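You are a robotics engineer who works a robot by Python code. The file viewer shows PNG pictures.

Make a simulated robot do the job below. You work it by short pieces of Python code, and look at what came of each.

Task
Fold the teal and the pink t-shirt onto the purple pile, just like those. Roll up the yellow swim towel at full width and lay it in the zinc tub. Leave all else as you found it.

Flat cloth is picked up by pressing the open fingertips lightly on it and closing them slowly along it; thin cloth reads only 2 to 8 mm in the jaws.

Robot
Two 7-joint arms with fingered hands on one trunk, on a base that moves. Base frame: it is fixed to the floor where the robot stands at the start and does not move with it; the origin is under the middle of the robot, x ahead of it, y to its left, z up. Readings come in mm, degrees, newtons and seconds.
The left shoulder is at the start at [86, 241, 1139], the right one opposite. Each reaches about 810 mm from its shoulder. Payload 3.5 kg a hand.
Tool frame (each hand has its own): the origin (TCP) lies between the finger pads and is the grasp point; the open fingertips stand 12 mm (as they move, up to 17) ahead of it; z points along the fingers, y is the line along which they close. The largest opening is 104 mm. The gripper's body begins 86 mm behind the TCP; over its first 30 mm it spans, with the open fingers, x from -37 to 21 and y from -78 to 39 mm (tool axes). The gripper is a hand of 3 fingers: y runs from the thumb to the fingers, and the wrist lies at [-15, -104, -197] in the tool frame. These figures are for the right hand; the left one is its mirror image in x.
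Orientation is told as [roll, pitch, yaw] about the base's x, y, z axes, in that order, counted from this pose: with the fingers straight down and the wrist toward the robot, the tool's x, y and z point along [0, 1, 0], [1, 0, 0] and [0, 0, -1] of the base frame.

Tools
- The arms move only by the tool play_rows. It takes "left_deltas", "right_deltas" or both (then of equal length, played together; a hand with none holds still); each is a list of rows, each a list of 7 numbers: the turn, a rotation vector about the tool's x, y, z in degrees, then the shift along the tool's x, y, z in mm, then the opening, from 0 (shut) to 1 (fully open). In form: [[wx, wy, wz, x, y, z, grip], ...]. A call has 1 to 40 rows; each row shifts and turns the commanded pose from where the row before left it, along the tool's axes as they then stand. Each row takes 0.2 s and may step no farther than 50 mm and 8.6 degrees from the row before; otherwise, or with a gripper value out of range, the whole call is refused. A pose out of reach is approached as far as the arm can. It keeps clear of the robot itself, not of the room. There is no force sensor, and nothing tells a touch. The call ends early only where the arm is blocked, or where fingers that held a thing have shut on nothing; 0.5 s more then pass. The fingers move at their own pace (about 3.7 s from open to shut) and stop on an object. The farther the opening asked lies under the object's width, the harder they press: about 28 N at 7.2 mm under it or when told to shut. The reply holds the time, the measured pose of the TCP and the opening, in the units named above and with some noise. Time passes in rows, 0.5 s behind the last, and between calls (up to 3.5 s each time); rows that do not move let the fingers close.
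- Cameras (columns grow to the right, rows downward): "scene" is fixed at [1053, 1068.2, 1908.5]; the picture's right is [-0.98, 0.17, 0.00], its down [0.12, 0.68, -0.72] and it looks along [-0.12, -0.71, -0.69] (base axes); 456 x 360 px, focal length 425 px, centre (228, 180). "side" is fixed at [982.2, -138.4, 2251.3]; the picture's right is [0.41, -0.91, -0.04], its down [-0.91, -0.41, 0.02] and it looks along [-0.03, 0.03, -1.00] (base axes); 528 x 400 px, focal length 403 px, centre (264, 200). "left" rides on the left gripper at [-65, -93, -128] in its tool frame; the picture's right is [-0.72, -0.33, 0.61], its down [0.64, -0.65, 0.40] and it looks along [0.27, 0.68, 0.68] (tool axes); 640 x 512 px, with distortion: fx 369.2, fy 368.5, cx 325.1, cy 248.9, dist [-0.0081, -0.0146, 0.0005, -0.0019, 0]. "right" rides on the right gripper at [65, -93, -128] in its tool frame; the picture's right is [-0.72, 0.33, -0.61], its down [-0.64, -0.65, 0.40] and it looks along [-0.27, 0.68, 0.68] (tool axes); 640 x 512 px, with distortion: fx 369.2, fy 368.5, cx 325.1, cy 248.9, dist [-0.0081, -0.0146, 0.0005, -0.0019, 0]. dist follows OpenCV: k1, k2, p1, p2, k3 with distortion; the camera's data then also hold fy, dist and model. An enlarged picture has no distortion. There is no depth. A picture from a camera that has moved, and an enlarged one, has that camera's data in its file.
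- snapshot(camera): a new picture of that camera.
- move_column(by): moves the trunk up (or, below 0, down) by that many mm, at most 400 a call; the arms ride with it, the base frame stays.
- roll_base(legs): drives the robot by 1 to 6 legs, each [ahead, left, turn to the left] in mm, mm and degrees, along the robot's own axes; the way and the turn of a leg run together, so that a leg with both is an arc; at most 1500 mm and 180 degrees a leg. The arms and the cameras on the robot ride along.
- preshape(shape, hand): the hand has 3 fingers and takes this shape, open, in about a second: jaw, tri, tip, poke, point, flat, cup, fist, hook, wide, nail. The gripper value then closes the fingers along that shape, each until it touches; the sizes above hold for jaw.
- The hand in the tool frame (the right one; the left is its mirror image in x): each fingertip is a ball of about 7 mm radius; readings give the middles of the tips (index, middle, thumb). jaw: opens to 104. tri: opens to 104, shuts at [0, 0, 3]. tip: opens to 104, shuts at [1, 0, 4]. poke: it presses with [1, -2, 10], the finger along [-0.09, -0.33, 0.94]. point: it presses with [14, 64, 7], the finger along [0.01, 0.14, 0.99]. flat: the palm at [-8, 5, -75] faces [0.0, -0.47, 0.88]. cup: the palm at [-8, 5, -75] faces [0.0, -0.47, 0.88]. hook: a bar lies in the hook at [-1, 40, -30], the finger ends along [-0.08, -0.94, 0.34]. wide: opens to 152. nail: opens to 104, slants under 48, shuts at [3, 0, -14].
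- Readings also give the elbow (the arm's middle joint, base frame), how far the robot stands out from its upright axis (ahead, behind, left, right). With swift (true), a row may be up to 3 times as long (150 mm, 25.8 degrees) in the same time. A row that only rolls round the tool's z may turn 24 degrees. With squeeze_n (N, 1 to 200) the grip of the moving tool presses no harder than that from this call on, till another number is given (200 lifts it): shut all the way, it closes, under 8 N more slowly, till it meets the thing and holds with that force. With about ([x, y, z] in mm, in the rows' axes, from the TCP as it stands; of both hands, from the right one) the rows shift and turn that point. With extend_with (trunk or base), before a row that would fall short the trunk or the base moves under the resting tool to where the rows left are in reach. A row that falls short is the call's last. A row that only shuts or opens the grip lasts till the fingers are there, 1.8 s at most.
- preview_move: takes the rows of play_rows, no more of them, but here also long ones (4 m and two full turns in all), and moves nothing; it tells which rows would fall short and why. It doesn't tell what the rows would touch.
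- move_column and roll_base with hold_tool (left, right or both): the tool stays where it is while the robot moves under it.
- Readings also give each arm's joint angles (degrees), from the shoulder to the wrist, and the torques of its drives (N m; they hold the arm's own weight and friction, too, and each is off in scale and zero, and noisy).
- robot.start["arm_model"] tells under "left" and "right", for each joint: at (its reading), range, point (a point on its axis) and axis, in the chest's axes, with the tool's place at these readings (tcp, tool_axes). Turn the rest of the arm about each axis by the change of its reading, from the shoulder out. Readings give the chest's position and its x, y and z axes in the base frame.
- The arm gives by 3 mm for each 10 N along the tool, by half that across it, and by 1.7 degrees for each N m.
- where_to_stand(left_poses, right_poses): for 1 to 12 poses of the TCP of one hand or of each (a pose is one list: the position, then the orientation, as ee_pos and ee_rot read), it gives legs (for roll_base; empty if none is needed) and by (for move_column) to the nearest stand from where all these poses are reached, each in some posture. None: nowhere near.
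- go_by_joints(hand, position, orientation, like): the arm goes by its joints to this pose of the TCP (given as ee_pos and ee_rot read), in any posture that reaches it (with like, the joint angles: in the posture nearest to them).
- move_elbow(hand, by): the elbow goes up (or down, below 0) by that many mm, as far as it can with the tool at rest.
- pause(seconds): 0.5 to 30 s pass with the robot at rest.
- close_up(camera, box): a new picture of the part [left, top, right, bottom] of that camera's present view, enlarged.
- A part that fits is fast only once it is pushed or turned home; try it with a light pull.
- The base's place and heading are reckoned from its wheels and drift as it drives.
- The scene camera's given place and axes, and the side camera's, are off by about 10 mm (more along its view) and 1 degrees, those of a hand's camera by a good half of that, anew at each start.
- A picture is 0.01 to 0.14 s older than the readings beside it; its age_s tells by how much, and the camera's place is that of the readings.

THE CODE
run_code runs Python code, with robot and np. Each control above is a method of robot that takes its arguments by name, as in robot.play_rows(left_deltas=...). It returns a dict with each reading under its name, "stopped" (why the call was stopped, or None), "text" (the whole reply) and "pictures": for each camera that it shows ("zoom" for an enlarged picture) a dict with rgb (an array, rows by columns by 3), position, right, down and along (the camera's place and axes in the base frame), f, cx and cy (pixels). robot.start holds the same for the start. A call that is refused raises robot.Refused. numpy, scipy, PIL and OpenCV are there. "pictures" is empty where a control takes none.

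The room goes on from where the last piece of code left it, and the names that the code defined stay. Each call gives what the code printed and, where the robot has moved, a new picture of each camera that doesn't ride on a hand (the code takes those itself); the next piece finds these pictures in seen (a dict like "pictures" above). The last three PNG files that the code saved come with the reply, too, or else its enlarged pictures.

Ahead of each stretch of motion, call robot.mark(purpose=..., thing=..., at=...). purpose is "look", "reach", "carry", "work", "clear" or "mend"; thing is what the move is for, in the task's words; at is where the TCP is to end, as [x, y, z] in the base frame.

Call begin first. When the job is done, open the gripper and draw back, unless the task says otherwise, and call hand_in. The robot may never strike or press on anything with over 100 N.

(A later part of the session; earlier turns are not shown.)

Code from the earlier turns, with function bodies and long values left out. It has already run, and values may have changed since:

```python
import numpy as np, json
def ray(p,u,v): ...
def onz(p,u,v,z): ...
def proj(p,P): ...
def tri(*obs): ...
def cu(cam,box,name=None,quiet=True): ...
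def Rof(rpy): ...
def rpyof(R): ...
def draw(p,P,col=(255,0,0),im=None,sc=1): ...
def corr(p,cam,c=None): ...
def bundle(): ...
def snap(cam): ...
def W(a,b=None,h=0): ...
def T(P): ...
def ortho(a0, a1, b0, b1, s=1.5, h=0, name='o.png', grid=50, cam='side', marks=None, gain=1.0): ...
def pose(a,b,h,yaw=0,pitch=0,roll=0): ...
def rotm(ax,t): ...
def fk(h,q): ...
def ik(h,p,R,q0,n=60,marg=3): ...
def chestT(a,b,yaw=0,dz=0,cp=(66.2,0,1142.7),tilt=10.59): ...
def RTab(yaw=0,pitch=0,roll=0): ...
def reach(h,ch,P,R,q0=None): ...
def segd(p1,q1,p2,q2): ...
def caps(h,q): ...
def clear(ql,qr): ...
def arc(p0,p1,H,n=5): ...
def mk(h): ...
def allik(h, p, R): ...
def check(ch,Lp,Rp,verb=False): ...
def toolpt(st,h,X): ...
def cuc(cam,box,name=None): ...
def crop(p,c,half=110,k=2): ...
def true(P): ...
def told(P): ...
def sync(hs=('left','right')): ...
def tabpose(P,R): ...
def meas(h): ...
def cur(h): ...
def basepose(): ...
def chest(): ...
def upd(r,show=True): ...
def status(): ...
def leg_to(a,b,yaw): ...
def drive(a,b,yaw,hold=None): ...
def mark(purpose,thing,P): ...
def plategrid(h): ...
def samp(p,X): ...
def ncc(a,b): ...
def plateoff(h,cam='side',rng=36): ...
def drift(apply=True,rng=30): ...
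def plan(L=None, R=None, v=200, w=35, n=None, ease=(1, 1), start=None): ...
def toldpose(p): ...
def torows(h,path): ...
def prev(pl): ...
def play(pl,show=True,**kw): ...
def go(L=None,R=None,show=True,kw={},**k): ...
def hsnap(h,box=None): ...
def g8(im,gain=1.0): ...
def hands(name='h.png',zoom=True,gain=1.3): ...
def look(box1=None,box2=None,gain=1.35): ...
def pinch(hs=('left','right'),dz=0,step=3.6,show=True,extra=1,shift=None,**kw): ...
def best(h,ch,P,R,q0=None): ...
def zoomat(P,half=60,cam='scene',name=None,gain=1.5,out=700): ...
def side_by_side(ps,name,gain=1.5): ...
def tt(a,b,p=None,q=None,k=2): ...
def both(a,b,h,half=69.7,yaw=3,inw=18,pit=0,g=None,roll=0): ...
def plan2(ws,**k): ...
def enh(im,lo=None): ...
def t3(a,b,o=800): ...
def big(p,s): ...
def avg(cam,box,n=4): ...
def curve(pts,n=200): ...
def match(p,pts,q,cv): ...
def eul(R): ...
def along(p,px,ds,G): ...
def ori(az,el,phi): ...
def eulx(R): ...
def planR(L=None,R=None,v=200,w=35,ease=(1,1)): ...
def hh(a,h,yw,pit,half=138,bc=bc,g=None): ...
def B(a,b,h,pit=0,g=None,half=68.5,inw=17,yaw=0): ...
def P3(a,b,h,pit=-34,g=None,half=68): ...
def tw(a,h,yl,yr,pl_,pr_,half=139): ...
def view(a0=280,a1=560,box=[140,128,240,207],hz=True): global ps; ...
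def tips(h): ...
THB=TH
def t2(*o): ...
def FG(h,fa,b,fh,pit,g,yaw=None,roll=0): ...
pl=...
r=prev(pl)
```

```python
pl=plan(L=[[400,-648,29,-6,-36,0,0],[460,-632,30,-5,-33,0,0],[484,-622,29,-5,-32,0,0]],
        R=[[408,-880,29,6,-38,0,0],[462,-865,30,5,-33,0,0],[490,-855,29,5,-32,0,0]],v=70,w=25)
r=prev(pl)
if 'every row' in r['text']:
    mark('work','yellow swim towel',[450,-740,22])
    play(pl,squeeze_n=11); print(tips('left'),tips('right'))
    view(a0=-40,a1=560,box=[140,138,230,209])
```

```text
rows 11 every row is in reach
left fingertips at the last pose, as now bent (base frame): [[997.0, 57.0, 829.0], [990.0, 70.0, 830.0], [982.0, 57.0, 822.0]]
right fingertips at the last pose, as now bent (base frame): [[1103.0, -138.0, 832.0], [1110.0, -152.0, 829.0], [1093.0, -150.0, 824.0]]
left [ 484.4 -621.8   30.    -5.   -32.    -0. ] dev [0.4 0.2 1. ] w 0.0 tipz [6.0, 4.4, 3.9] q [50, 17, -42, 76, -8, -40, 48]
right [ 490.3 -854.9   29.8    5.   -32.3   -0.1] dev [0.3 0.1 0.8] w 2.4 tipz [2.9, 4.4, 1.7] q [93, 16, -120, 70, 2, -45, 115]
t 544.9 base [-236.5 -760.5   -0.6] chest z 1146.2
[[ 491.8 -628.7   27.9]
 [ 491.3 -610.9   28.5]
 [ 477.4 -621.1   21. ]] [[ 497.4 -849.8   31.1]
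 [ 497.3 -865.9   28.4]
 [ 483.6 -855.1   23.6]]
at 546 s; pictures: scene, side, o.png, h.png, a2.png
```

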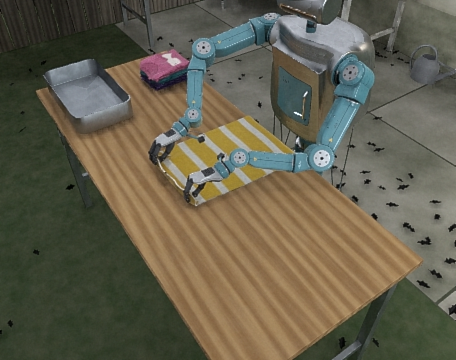

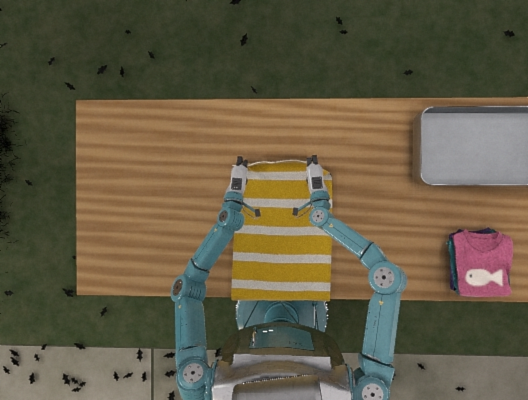

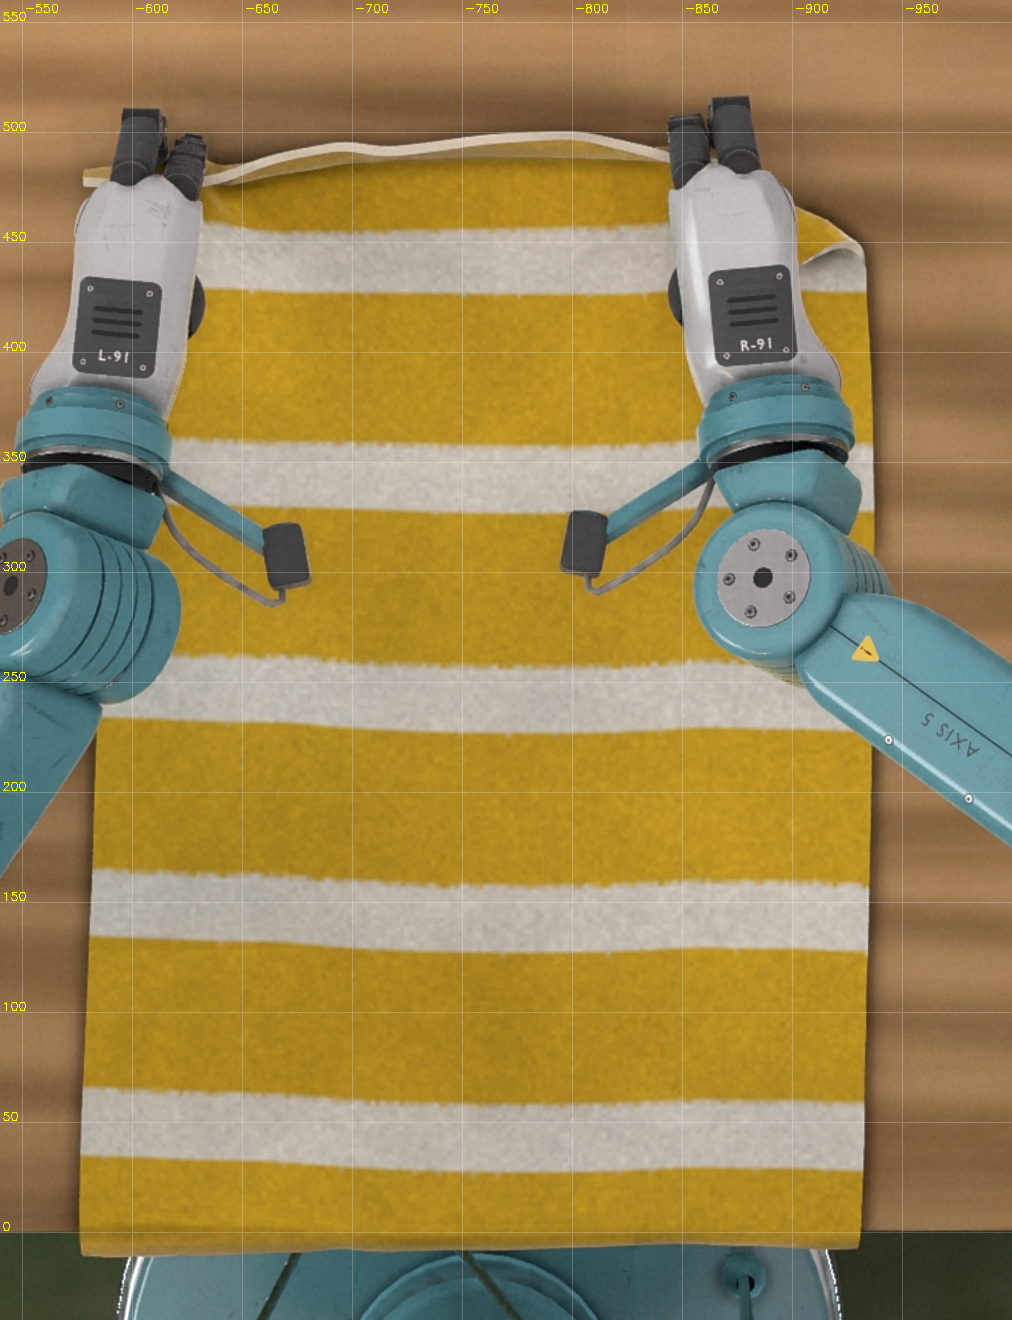

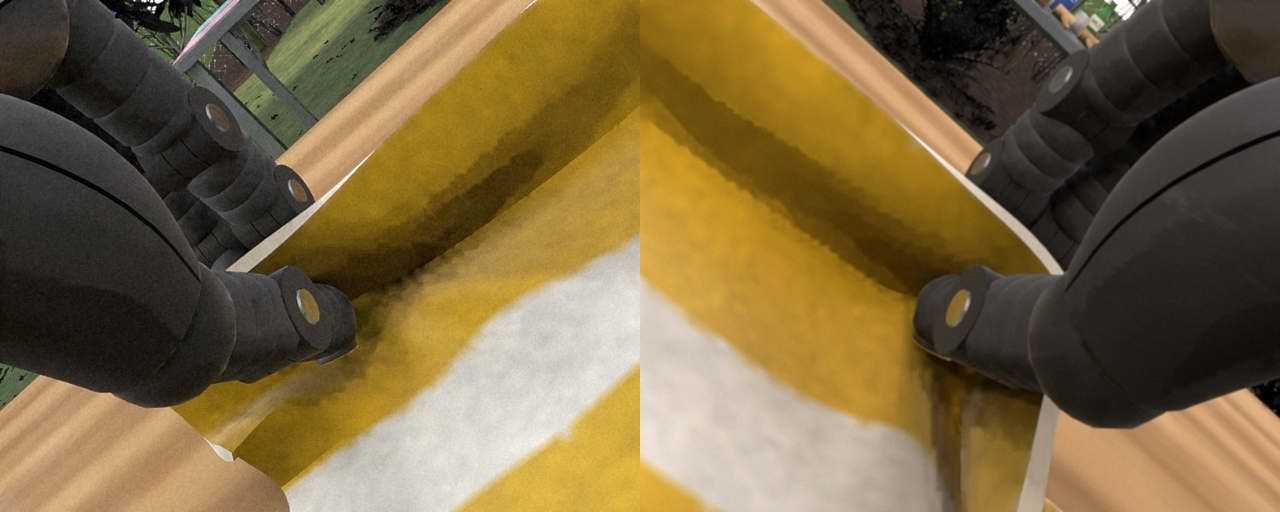

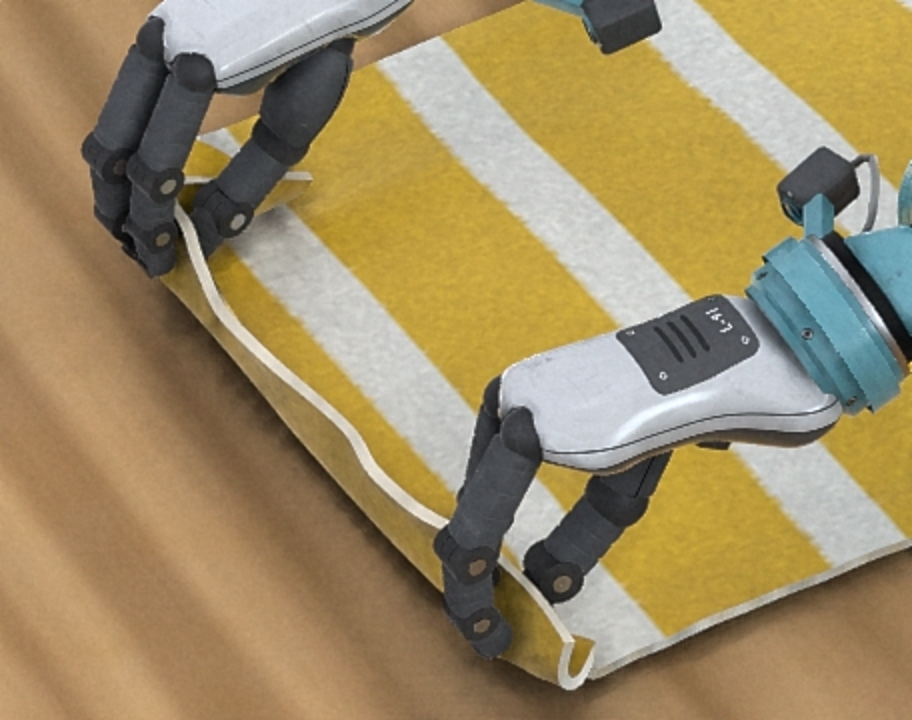

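```python
pl=plan(L=[[466,-621,42,-5,-34,0,0],[444,-621,36,-5,-38,0,0],[434,-621,23,-5,-41,0,0]],
        R=[[472,-856,42,5,-34,0,0],[448,-857,36,5,-38,0,0],[437,-857,23,5,-41,0,0]],v=60,w=25)
r=prev(pl)
if 'every row' in r['text']:
    play(pl,squeeze_n=11); print(tips('left'),tips('right'))
    view(a0=300,a1=560,box=[140,138,230,209])
```

```text
rows 8 every row is in reach
left fingertips at the last pose, as now bent (base frame): [[952.0, 34.0, 824.0], [944.0, 50.0, 825.0], [938.0, 35.0, 815.0]]
right fingertips at the last pose, as now bent (base frame): [[1056.0, -164.0, 827.0], [1063.0, -178.0, 824.0], [1048.0, -175.0, 817.0]]
left [ 434.3 -620.9   24.3   -5.1  -40.8    0.1] dev [0.3 0.1 1.3] w 0.0 tipz [6.0, 4.4, 4.5] q [35, 19, -37, 90, -26, -37, 56]
right [ 437.4 -856.1   23.7    5.2  -41.1   -0.3] dev [0.4 0.9 0.7] w 2.4 tipz [2.9, 5.6, 1.7] q [88, 22, -120, 85, -15, -62, 123]
t 548.1 base [-236.5 -760.5   -0.6] chest z 1146.1
[[ 441.9 -627.9   23.4]
 [ 441.3 -610.1   23.7]
 [ 429.6 -621.3   14.4]] [[ 444.2 -851.    26.2]
 [ 444.9 -867.2   22. ]
 [ 431.8 -856.2   16.6]]
at 548 s; pictures: scene, side, o.png, h.png, a2.png
```

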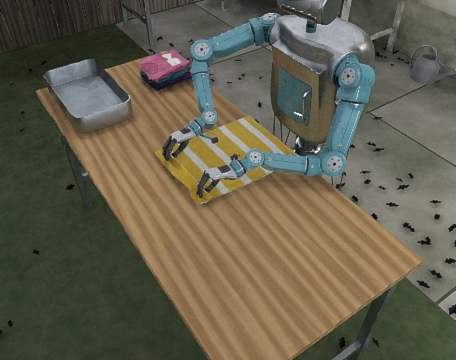

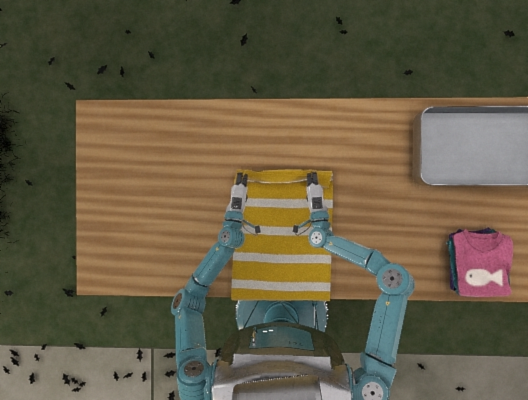

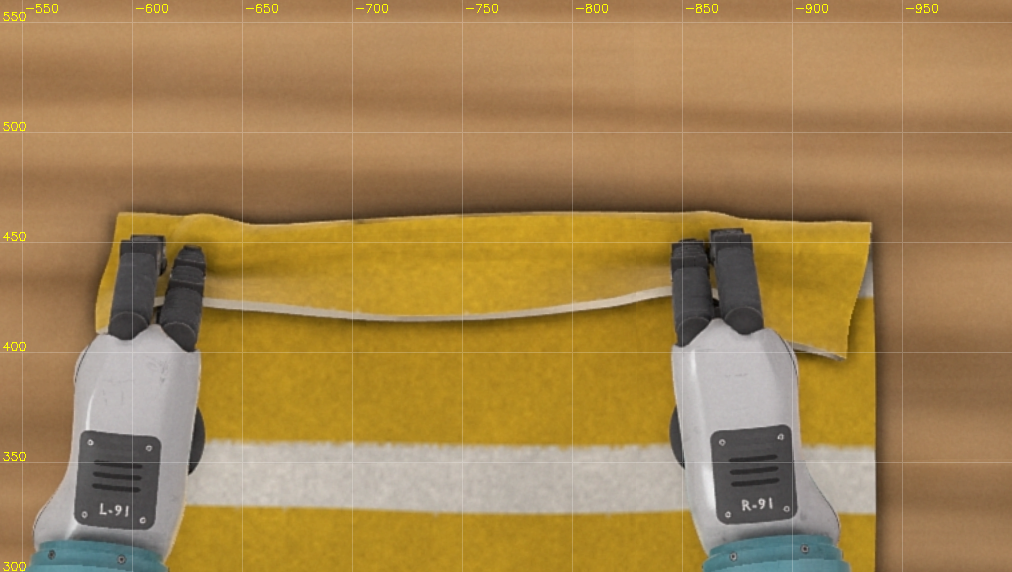

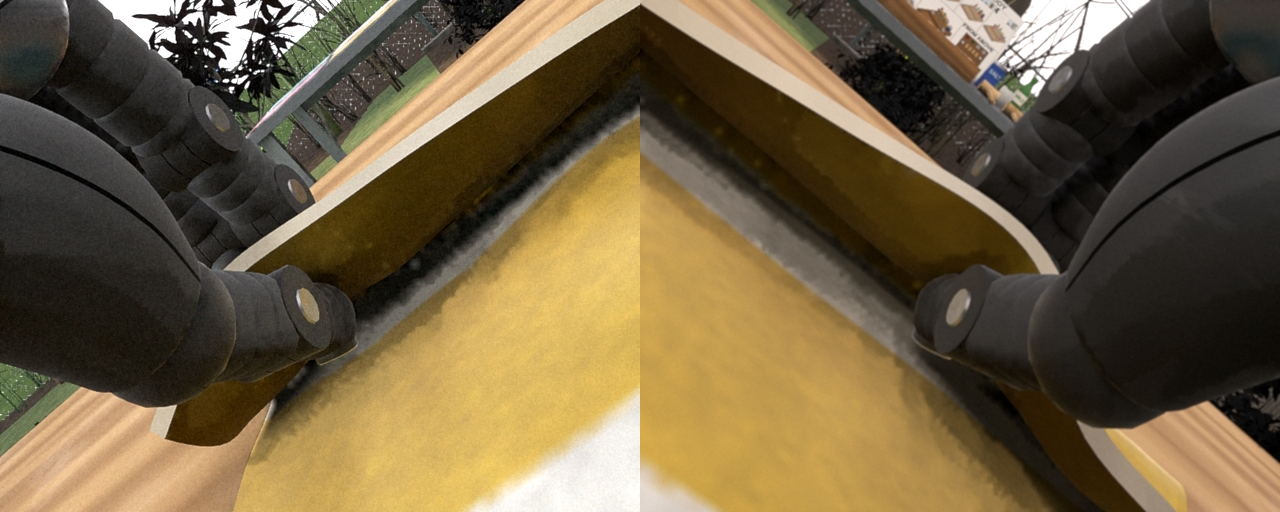

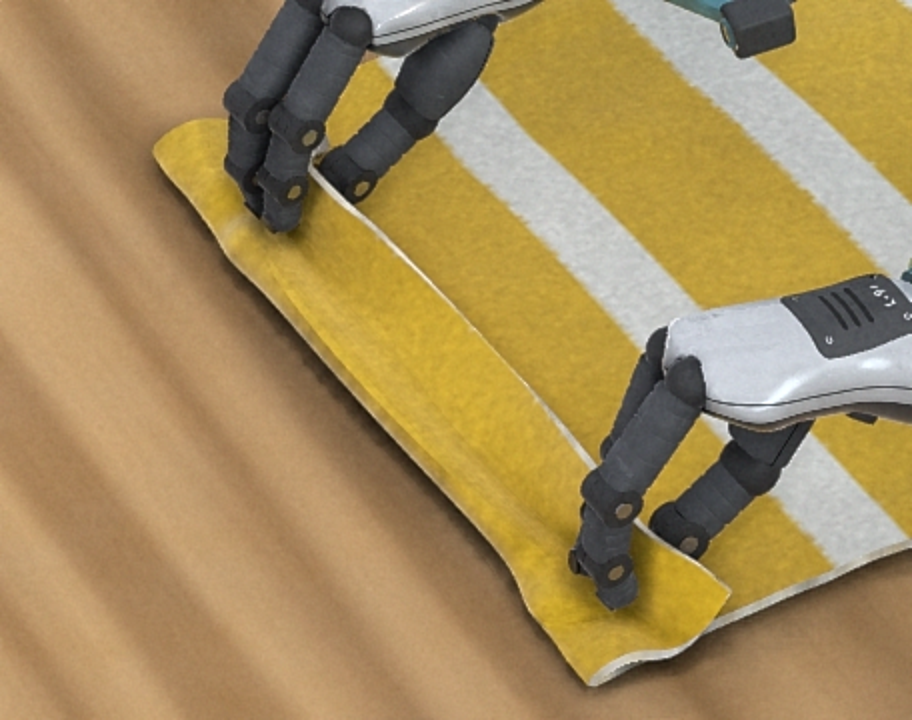

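```python
pl=plan(L=[FG('left',442,-619,23.5,-24,0.12),FG('left',442,-620,24,-11,0.34),FG('left',444,-636,31,1,0.34,yaw=-3)],
        R=[FG('right',444,-858,24,-24,0.12),FG('right',443,-859,24,-11,0.38),FG('right',443,-885,31,1,0.38,yaw=3)],v=60,w=28)
r=prev(pl)
if 'every row' in r['text']:
    play(pl,squeeze_n=11); print(tips('left'),tips('right'))
    view(a0=300,a1=560,box=[140,138,230,209])
```

```text
rows 13 every row is in reach
left fingertips at the last pose, as now bent (base frame): [[943.0, 15.0, 832.0], [936.0, 30.0, 833.0], [927.0, 15.0, 833.0]]
right fingertips at the last pose, as now bent (base frame): [[1051.0, -199.0, 834.0], [1056.0, -215.0, 832.0], [1039.0, -212.0, 835.0]]
left [ 419.4 -634.5   36.7   -3.1    0.8    0.1] dev [-0.   0.2  1.6] w 34.2 tipz [4.0, 3.5, 3.0] q [62, 15, -44, 76, 23, -77, 34]
right [ 417.2 -885.2   36.3    3.1    0.7    0.1] dev [0.8 1.2 1.1] w 37.4 tipz [3.9, 3.8, 3.0] q [107, 20, -123, 76, 65, -43, 73]
t 551.4 base [-236.5 -760.5   -0.6] chest z 1147.0
[[ 442.7 -641.4   32.4]
 [ 446.  -624.    32.9]
 [ 393.5 -632.7   34.1]] [[ 442.9 -877.9   32.1]
 [ 444.5 -894.4   32.2]
 [ 389.7 -886.3   33.6]]
at 551 s; pictures: scene, side, o.png, h.png, a2.png
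```

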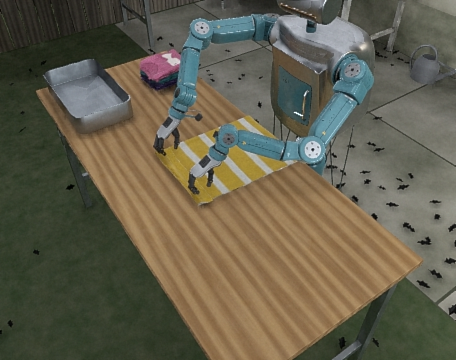

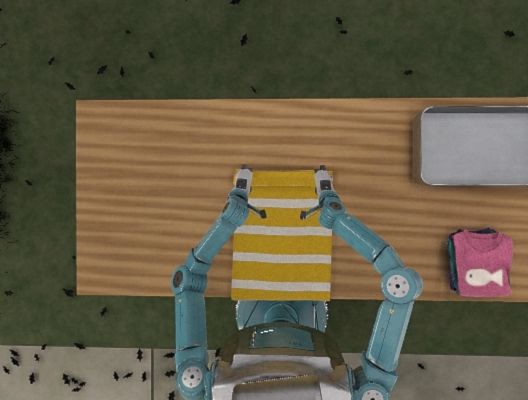

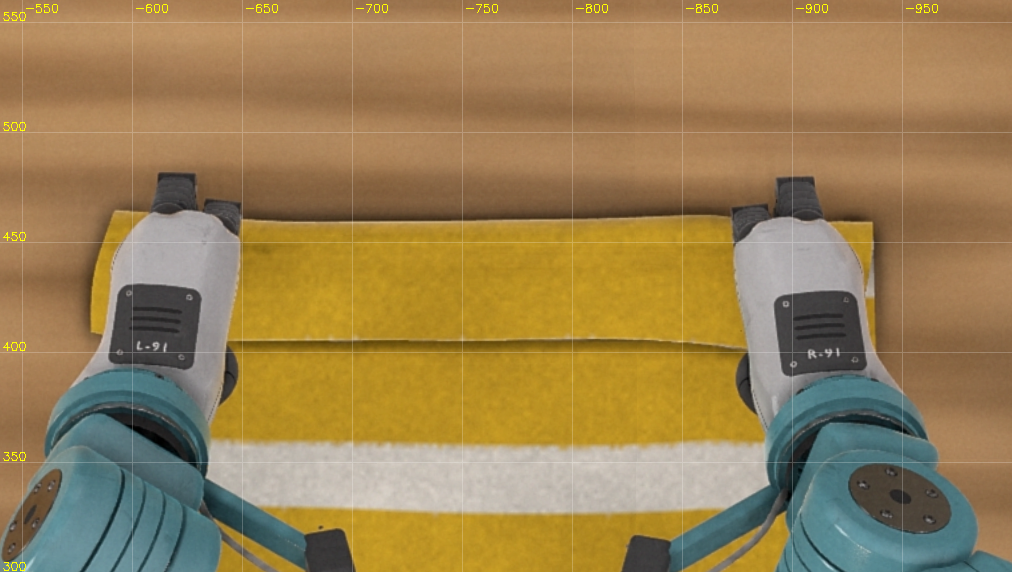

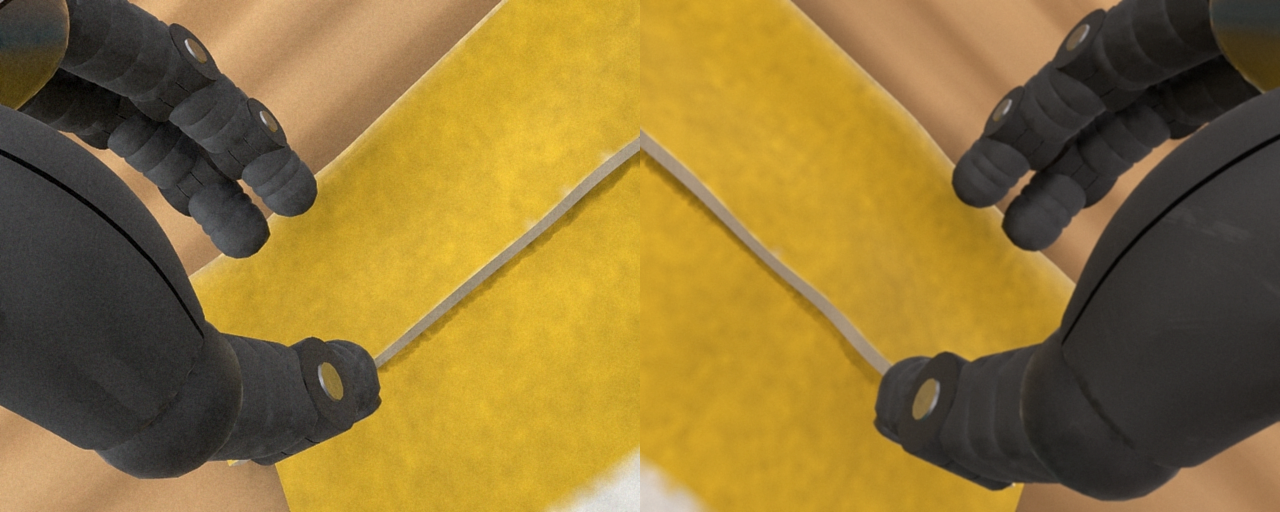

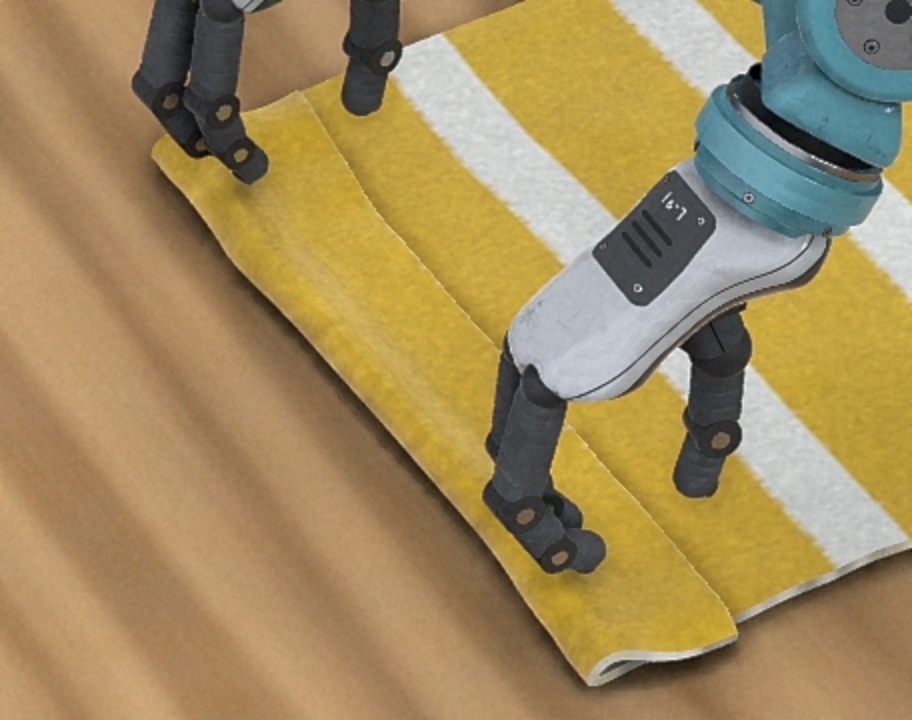

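```python
pl=plan(L=[THB('left',424,-641,30,5,0.36,yaw=-2),THB('left',425,-641,13.6,6.5,0.36,yaw=-2,roll=1)],
        R=[THB('right',424,-881,30,5,0.36,yaw=2),THB('right',425,-881,13.6,6.5,0.36,yaw=2)],v=60,w=28)
print(np.round(pl['left'][-1],1))
r=prev(pl)
if 'every row' in r['text']:
    mark('work','yellow swim towel',[449,-761,13])
    play(pl,squeeze_n=11); print(tips('left'),tips('right'))
    view(a0=300,a1=560,box=[140,138,230,209])
```

```text
[ 449.9 -641.9   13.    -2.     6.5    1.     0.4]
rows 7 every row is in reach
left fingertips at the last pose, as now bent (base frame): [[991.0, 30.0, 808.0], [985.0, 46.0, 808.0], [944.0, 15.0, 815.0]]
right fingertips at the last pose, as now bent (base frame): [[1094.0, -169.0, 808.0], [1102.0, -184.0, 808.0], [1050.0, -200.0, 815.0]]
left [ 450.6 -641.9   14.8   -1.9    6.3    0.8] dev [0.7 0.  1.8] w 37.0 tipz [4.8, 3.7, 2.8] q [69, 6, -44, 53, 25, -72, 29]
right [ 450.4 -879.4   14.3    2.1    6.2    0. ] dev [0.5 0.8 1.3] w 37.7 tipz [3.9, 3.8, 2.8] q [99, 11, -117, 52, 82, -44, 50]
t 553.2 base [-236.5 -760.5   -0.6] chest z 1147.0
[[ 475.1 -649.4    7.1]
 [ 476.8 -632.2    8.4]
 [ 424.6 -639.9   14.9]] [[ 475.7 -872.5    7.6]
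 [ 477.  -889.     7.6]
 [ 422.8 -879.7   14.5]]
at 553 s; pictures: scene, side, o.png, h.png, a2.png
```

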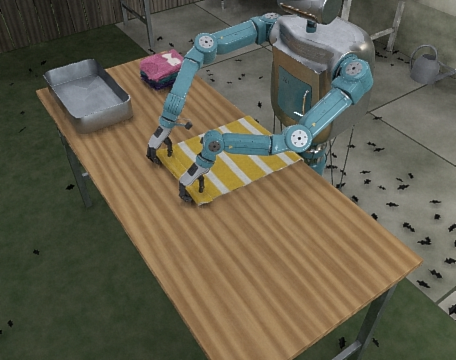

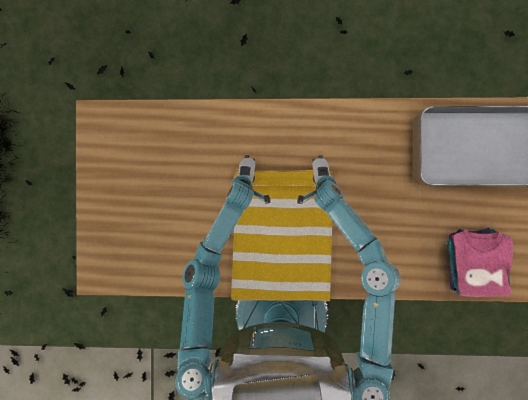

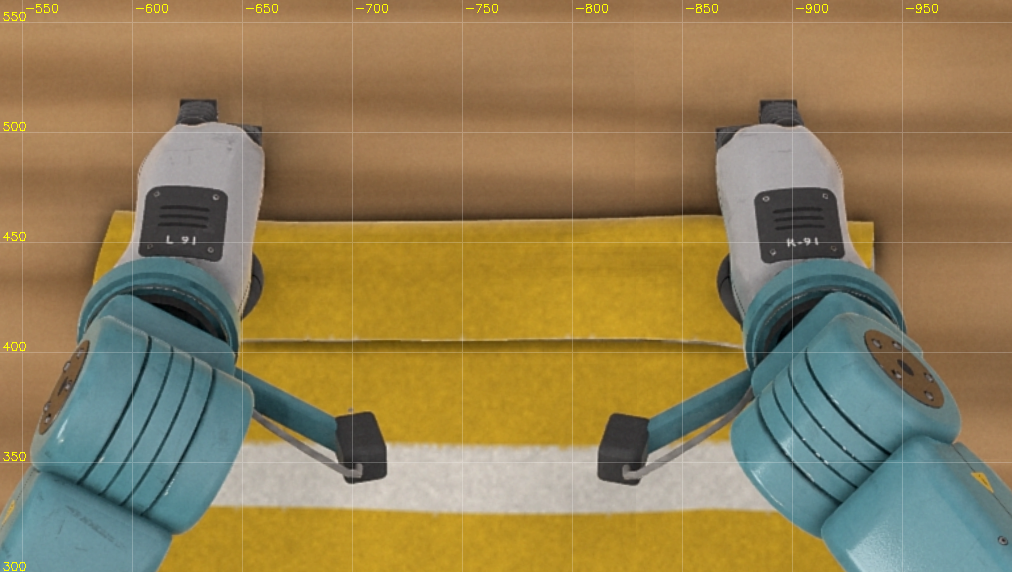

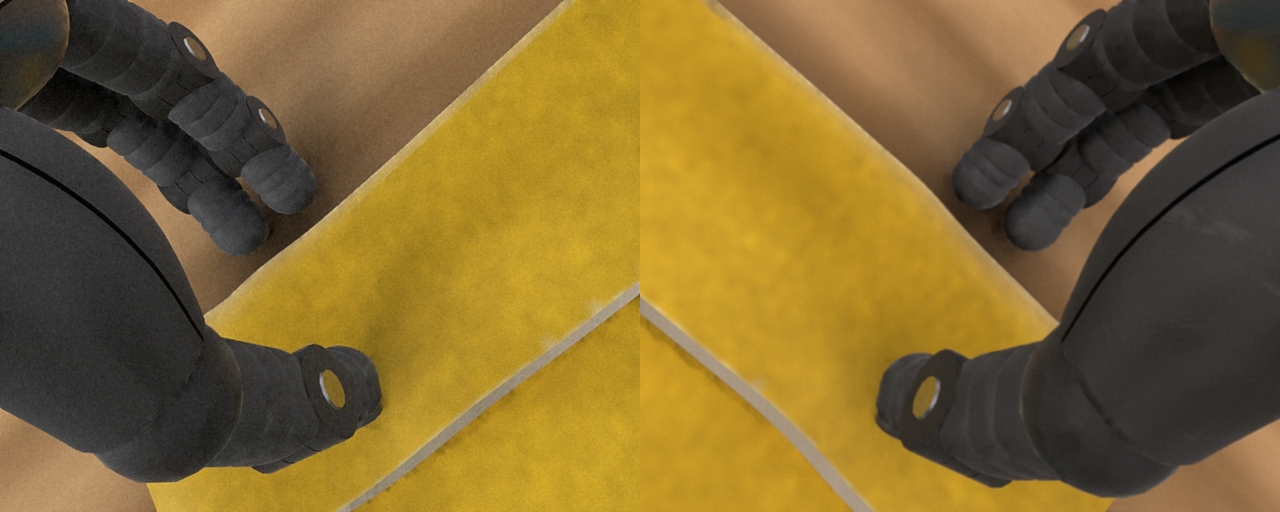

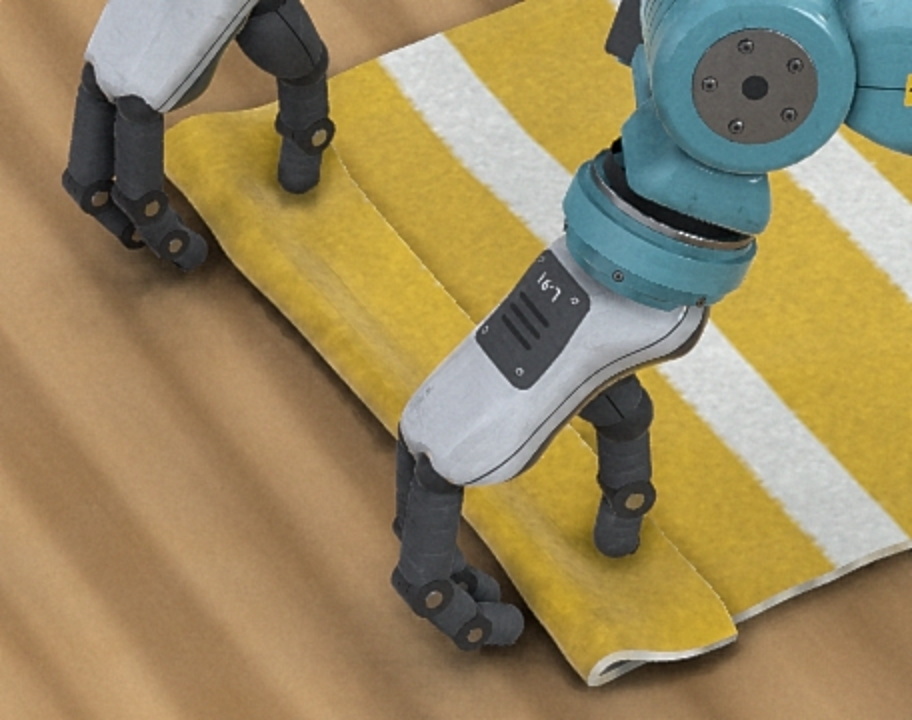

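```python
pl=plan(L=[THB('left',425,-641,13.0,7,0.19,yaw=-2,roll=1),THB('left',427,-641,12.6,3,0.09,yaw=-2,roll=1),THB('left',430,-641,12.6,-3,0.0,yaw=-2)],
        R=[THB('right',425,-881,13.0,7,0.19,yaw=2),THB('right',427,-881,12.6,3,0.09,yaw=2),THB('right',430,-881,12.6,-3,0.0,yaw=2)],v=40,w=20,n=12)
r=prev(pl)
if 'every row' in r['text']:
    play(pl,squeeze_n=11); print(tips('left'),tips('right'))
    view(a0=300,a1=560,box=[140,138,230,209])
```

```text
rows 12 every row is in reach
left fingertips at the last pose, as now bent (base frame): [[979.0, 25.0, 814.0], [973.0, 41.0, 814.0], [930.0, 10.0, 812.0]]
right fingertips at the last pose, as now bent (base frame): [[1081.0, -176.0, 814.0], [1090.0, -191.0, 814.0], [1038.0, -207.0, 812.0]]
left [ 435.4 -640.6   16.3   -1.9   -3.     0.1] dev [0.5 0.6 1.2] w 12.3 tipz [2.7, 2.6, 1.0] q [61, 14, -46, 72, 19, -70, 38]
right [ 435.3 -880.    16.6    2.1   -3.1   -0.2] dev [0.4 0.8 1.5] w 11.8 tipz [1.9, 3.1, 1.7] q [104, 17, -124, 72, 58, -40, 79]
t 556.1 base [-236.5 -760.5   -0.6] chest z 1146.2
[[ 446.6 -647.1   14.2]
 [ 449.1 -629.9   14.4]
 [ 428.7 -642.1   14.9]] [[ 445.9 -873.8   15.3]
 [ 446.8 -890.5   14.1]
 [ 427.8 -878.3   14.5]]
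at 556 s; pictures: scene, side, o.png, h.png, a2.png
```

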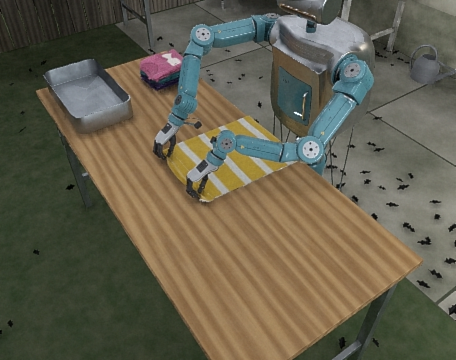

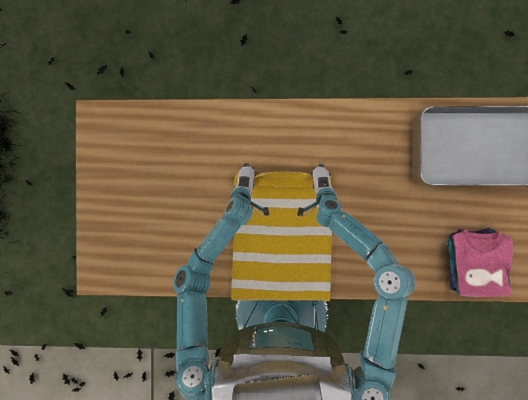

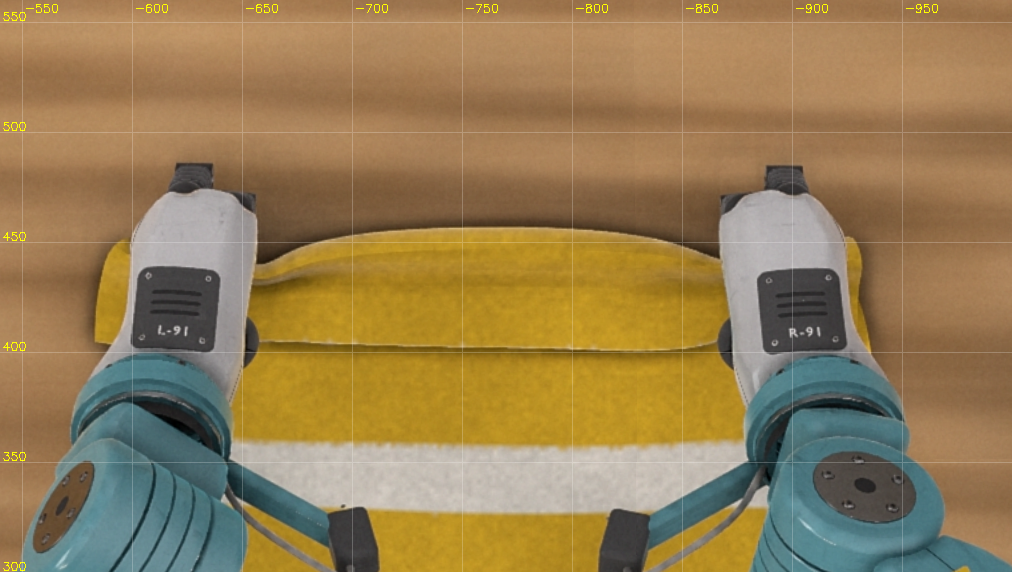

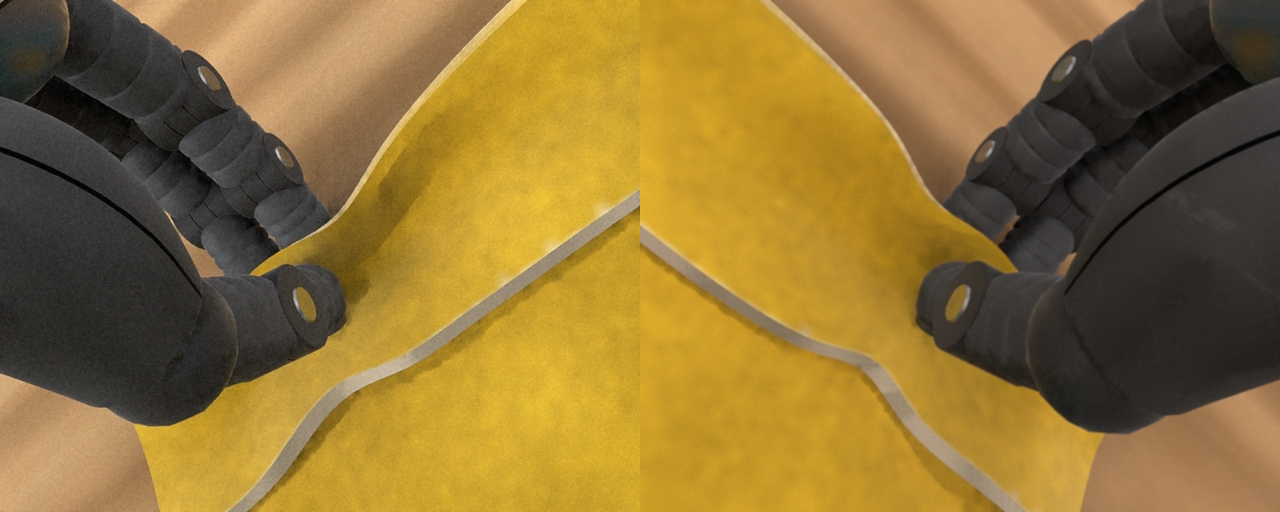

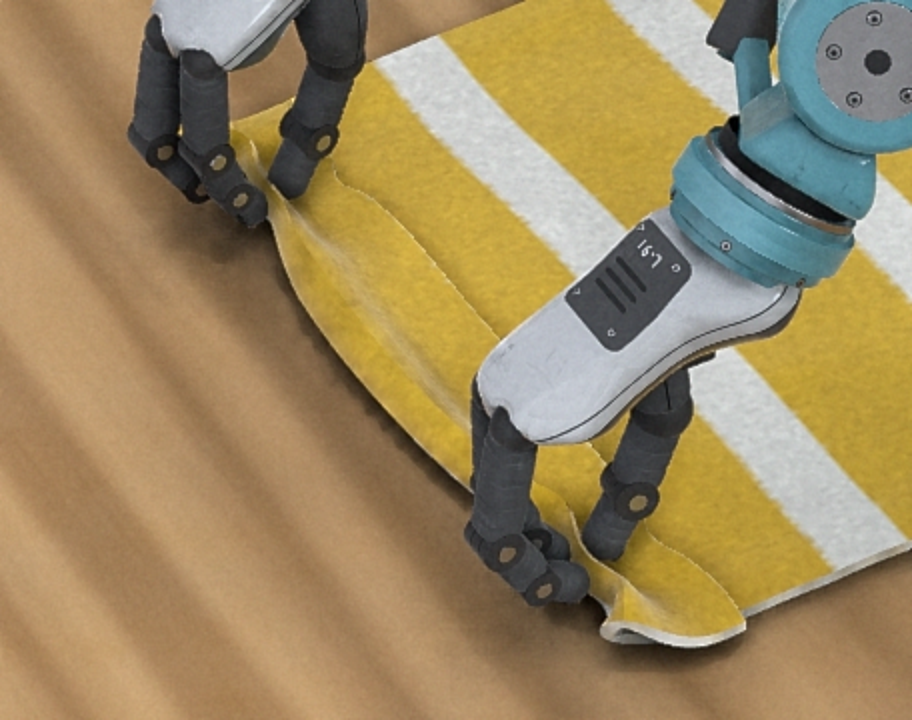

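```python
def sym(pts,bl=-640.5,br=-880.5,yaw=2):
    return dict(L=[[p[0],bl+(p[4] if len(p)>4 else 0),p[1],-yaw,p[2],0,p[3]] for p in pts],R=[[p[0],br-(p[4] if len(p)>4 else 0),p[1],yaw,p[2],0,p[3]] for p in pts])
pl=plan(**sym([(432,38,-12,0,0.5),(415,56,-24,0,1),(398,54,-32,0,1)]),v=60,w=25)
r=prev(pl)
if 'every row' in r['text']:
    mark('work','yellow swim towel',[358,-761,27])
    play(pl,squeeze_n=11); print(tips('left'),tips('right'))
    view(a0=280,a1=520,box=[145,138,235,209])
```

```text
rows 8 every row is in reach
left fingertips at the last pose, as now bent (base frame): [[932.0, 4.0, 859.0], [927.0, 20.0, 860.0], [915.0, 1.0, 851.0]]
right fingertips at the last pose, as now bent (base frame): [[1035.0, -200.0, 859.0], [1043.0, -215.0, 859.0], [1023.0, -212.0, 851.0]]
left [ 398.8 -639.7   55.4   -1.8  -32.2   -0.1] dev [ 0.8 -0.2  1.4] w 9.2 tipz [3.8, 3.8, 0.7] q [42, 23, -47, 102, -14, -60, 56]
right [ 398.6 -880.7   54.3    2.   -32.2    0. ] dev [0.6 0.8 0.3] w 11.9 tipz [1.9, 3.1, 1.5] q [98, 28, -122, 101, 1, -66, 117]
t 558.3 base [-236.5 -760.5   -0.6] chest z 1147.0
[[ 410.4 -646.6   58.3]
 [ 411.4 -628.5   58.6]
 [ 394.8 -639.8   52. ]] [[ 408.6 -874.5   58.4]
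 [ 410.  -891.2   57.5]
 [ 394.4 -878.7   49.9]]
at 558 s; pictures: scene, side, o.png, h.png, a2.png
```

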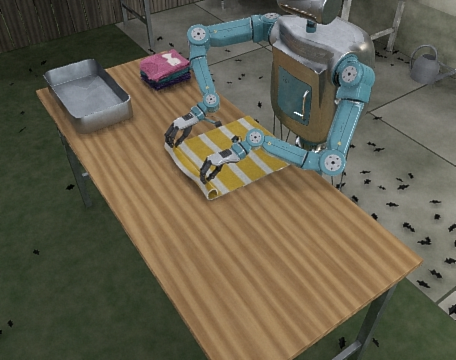

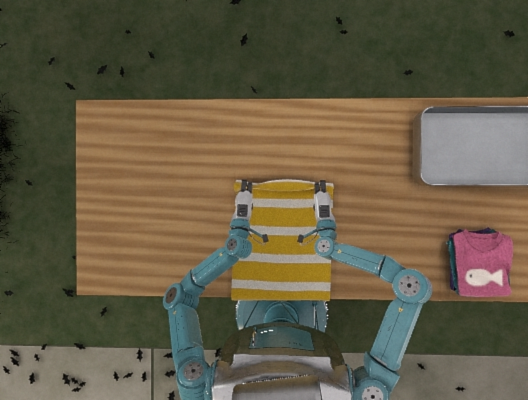

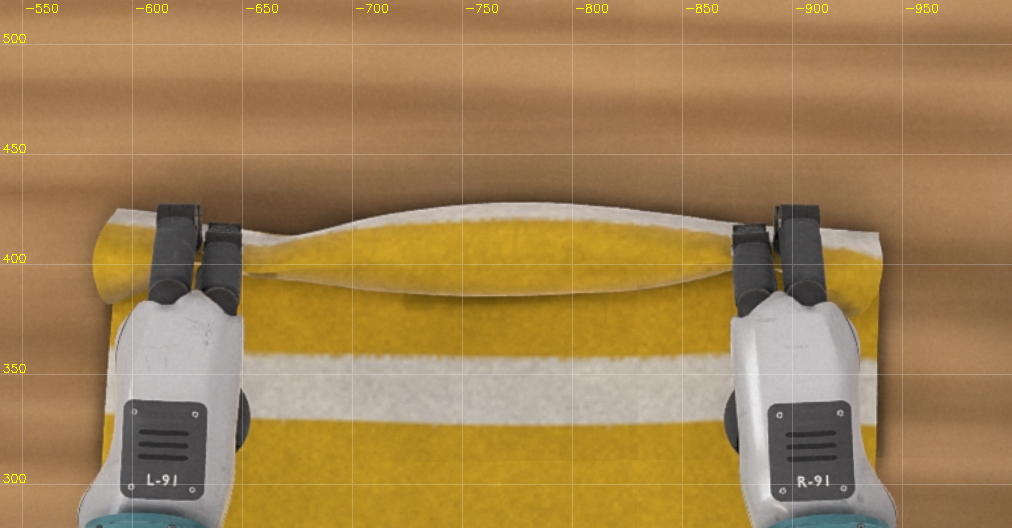

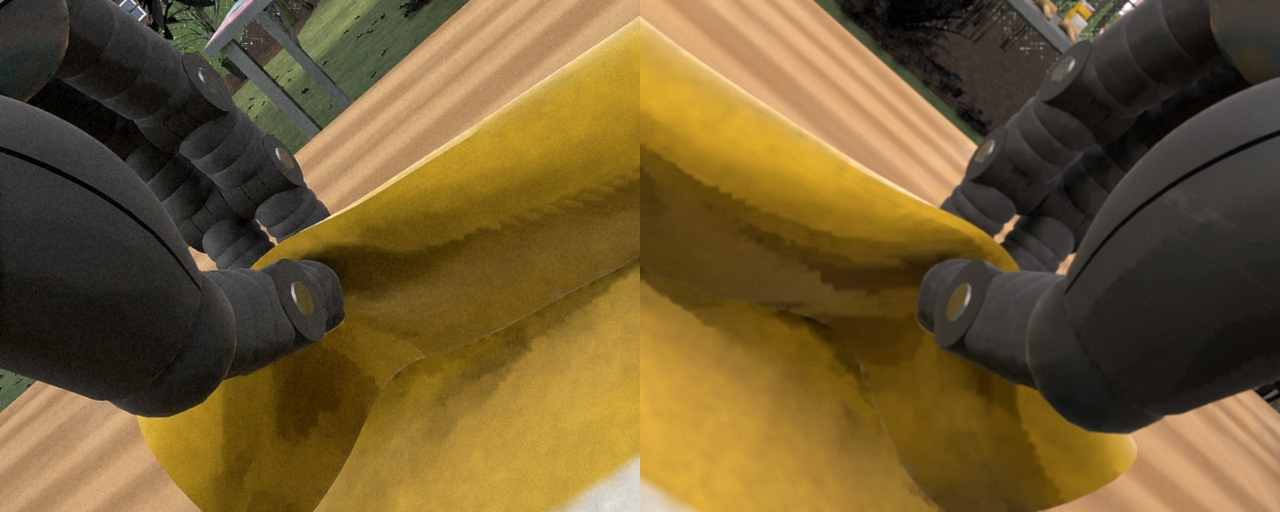

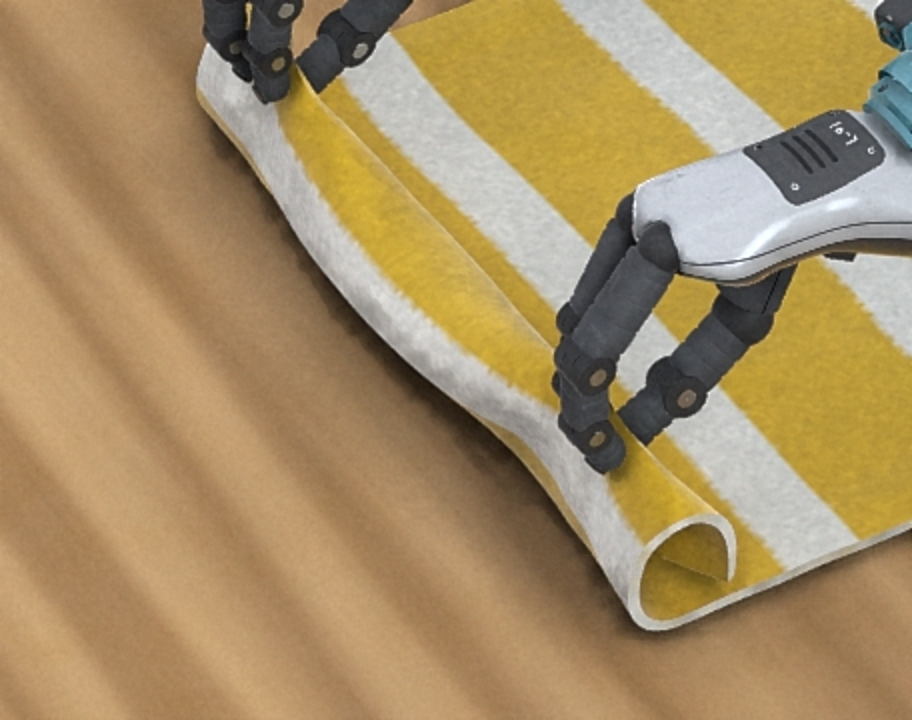

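```python
pl=plan(**sym([(386,43,-36,0,1),(368,34,-41,0,1),(352,27,-44,0,1)]),v=50,w=25)
r=prev(pl)
if 'every row' in r['text']:
    play(pl,squeeze_n=11); print(tips('left'),tips('right'))
    view(a0=260,a1=500,box=[155,140,245,211])
```

```text
rows 8 every row is in reach
left fingertips at the last pose, as now bent (base frame): [[891.0, -17.0, 833.0], [884.0, -1.0, 834.0], [876.0, -18.0, 824.0]]
right fingertips at the last pose, as now bent (base frame): [[993.0, -221.0, 834.0], [1001.0, -236.0, 834.0], [983.0, -231.0, 823.0]]
left [ 352.5 -639.4   27.3   -2.1  -44.1    0.2] dev [0.5 0.1 0.3] w 9.2 tipz [4.7, 3.8, 0.7] q [28, 25, -48, 106, -41, -52, 72]
right [ 352.6 -880.7   27.4    2.1  -44.1   -0.2] dev [0.6 0.8 0.4] w 11.9 tipz [1.9, 3.1, 1.5] q [86, 29, -123, 106, -21, -82, 123]
t 560.3 base [-236.5 -760.5   -0.6] chest z 1146.2
[[ 364.6 -645.5   32.7]
 [ 364.1 -628.2   33. ]
 [ 349.2 -639.5   23.2]] [[ 361.4 -874.6   33.5]
 [ 363.  -891.3   32.9]
 [ 349.3 -878.8   22.2]]
at 560 s; pictures: scene, side, o.png, h.png, a2.png
```

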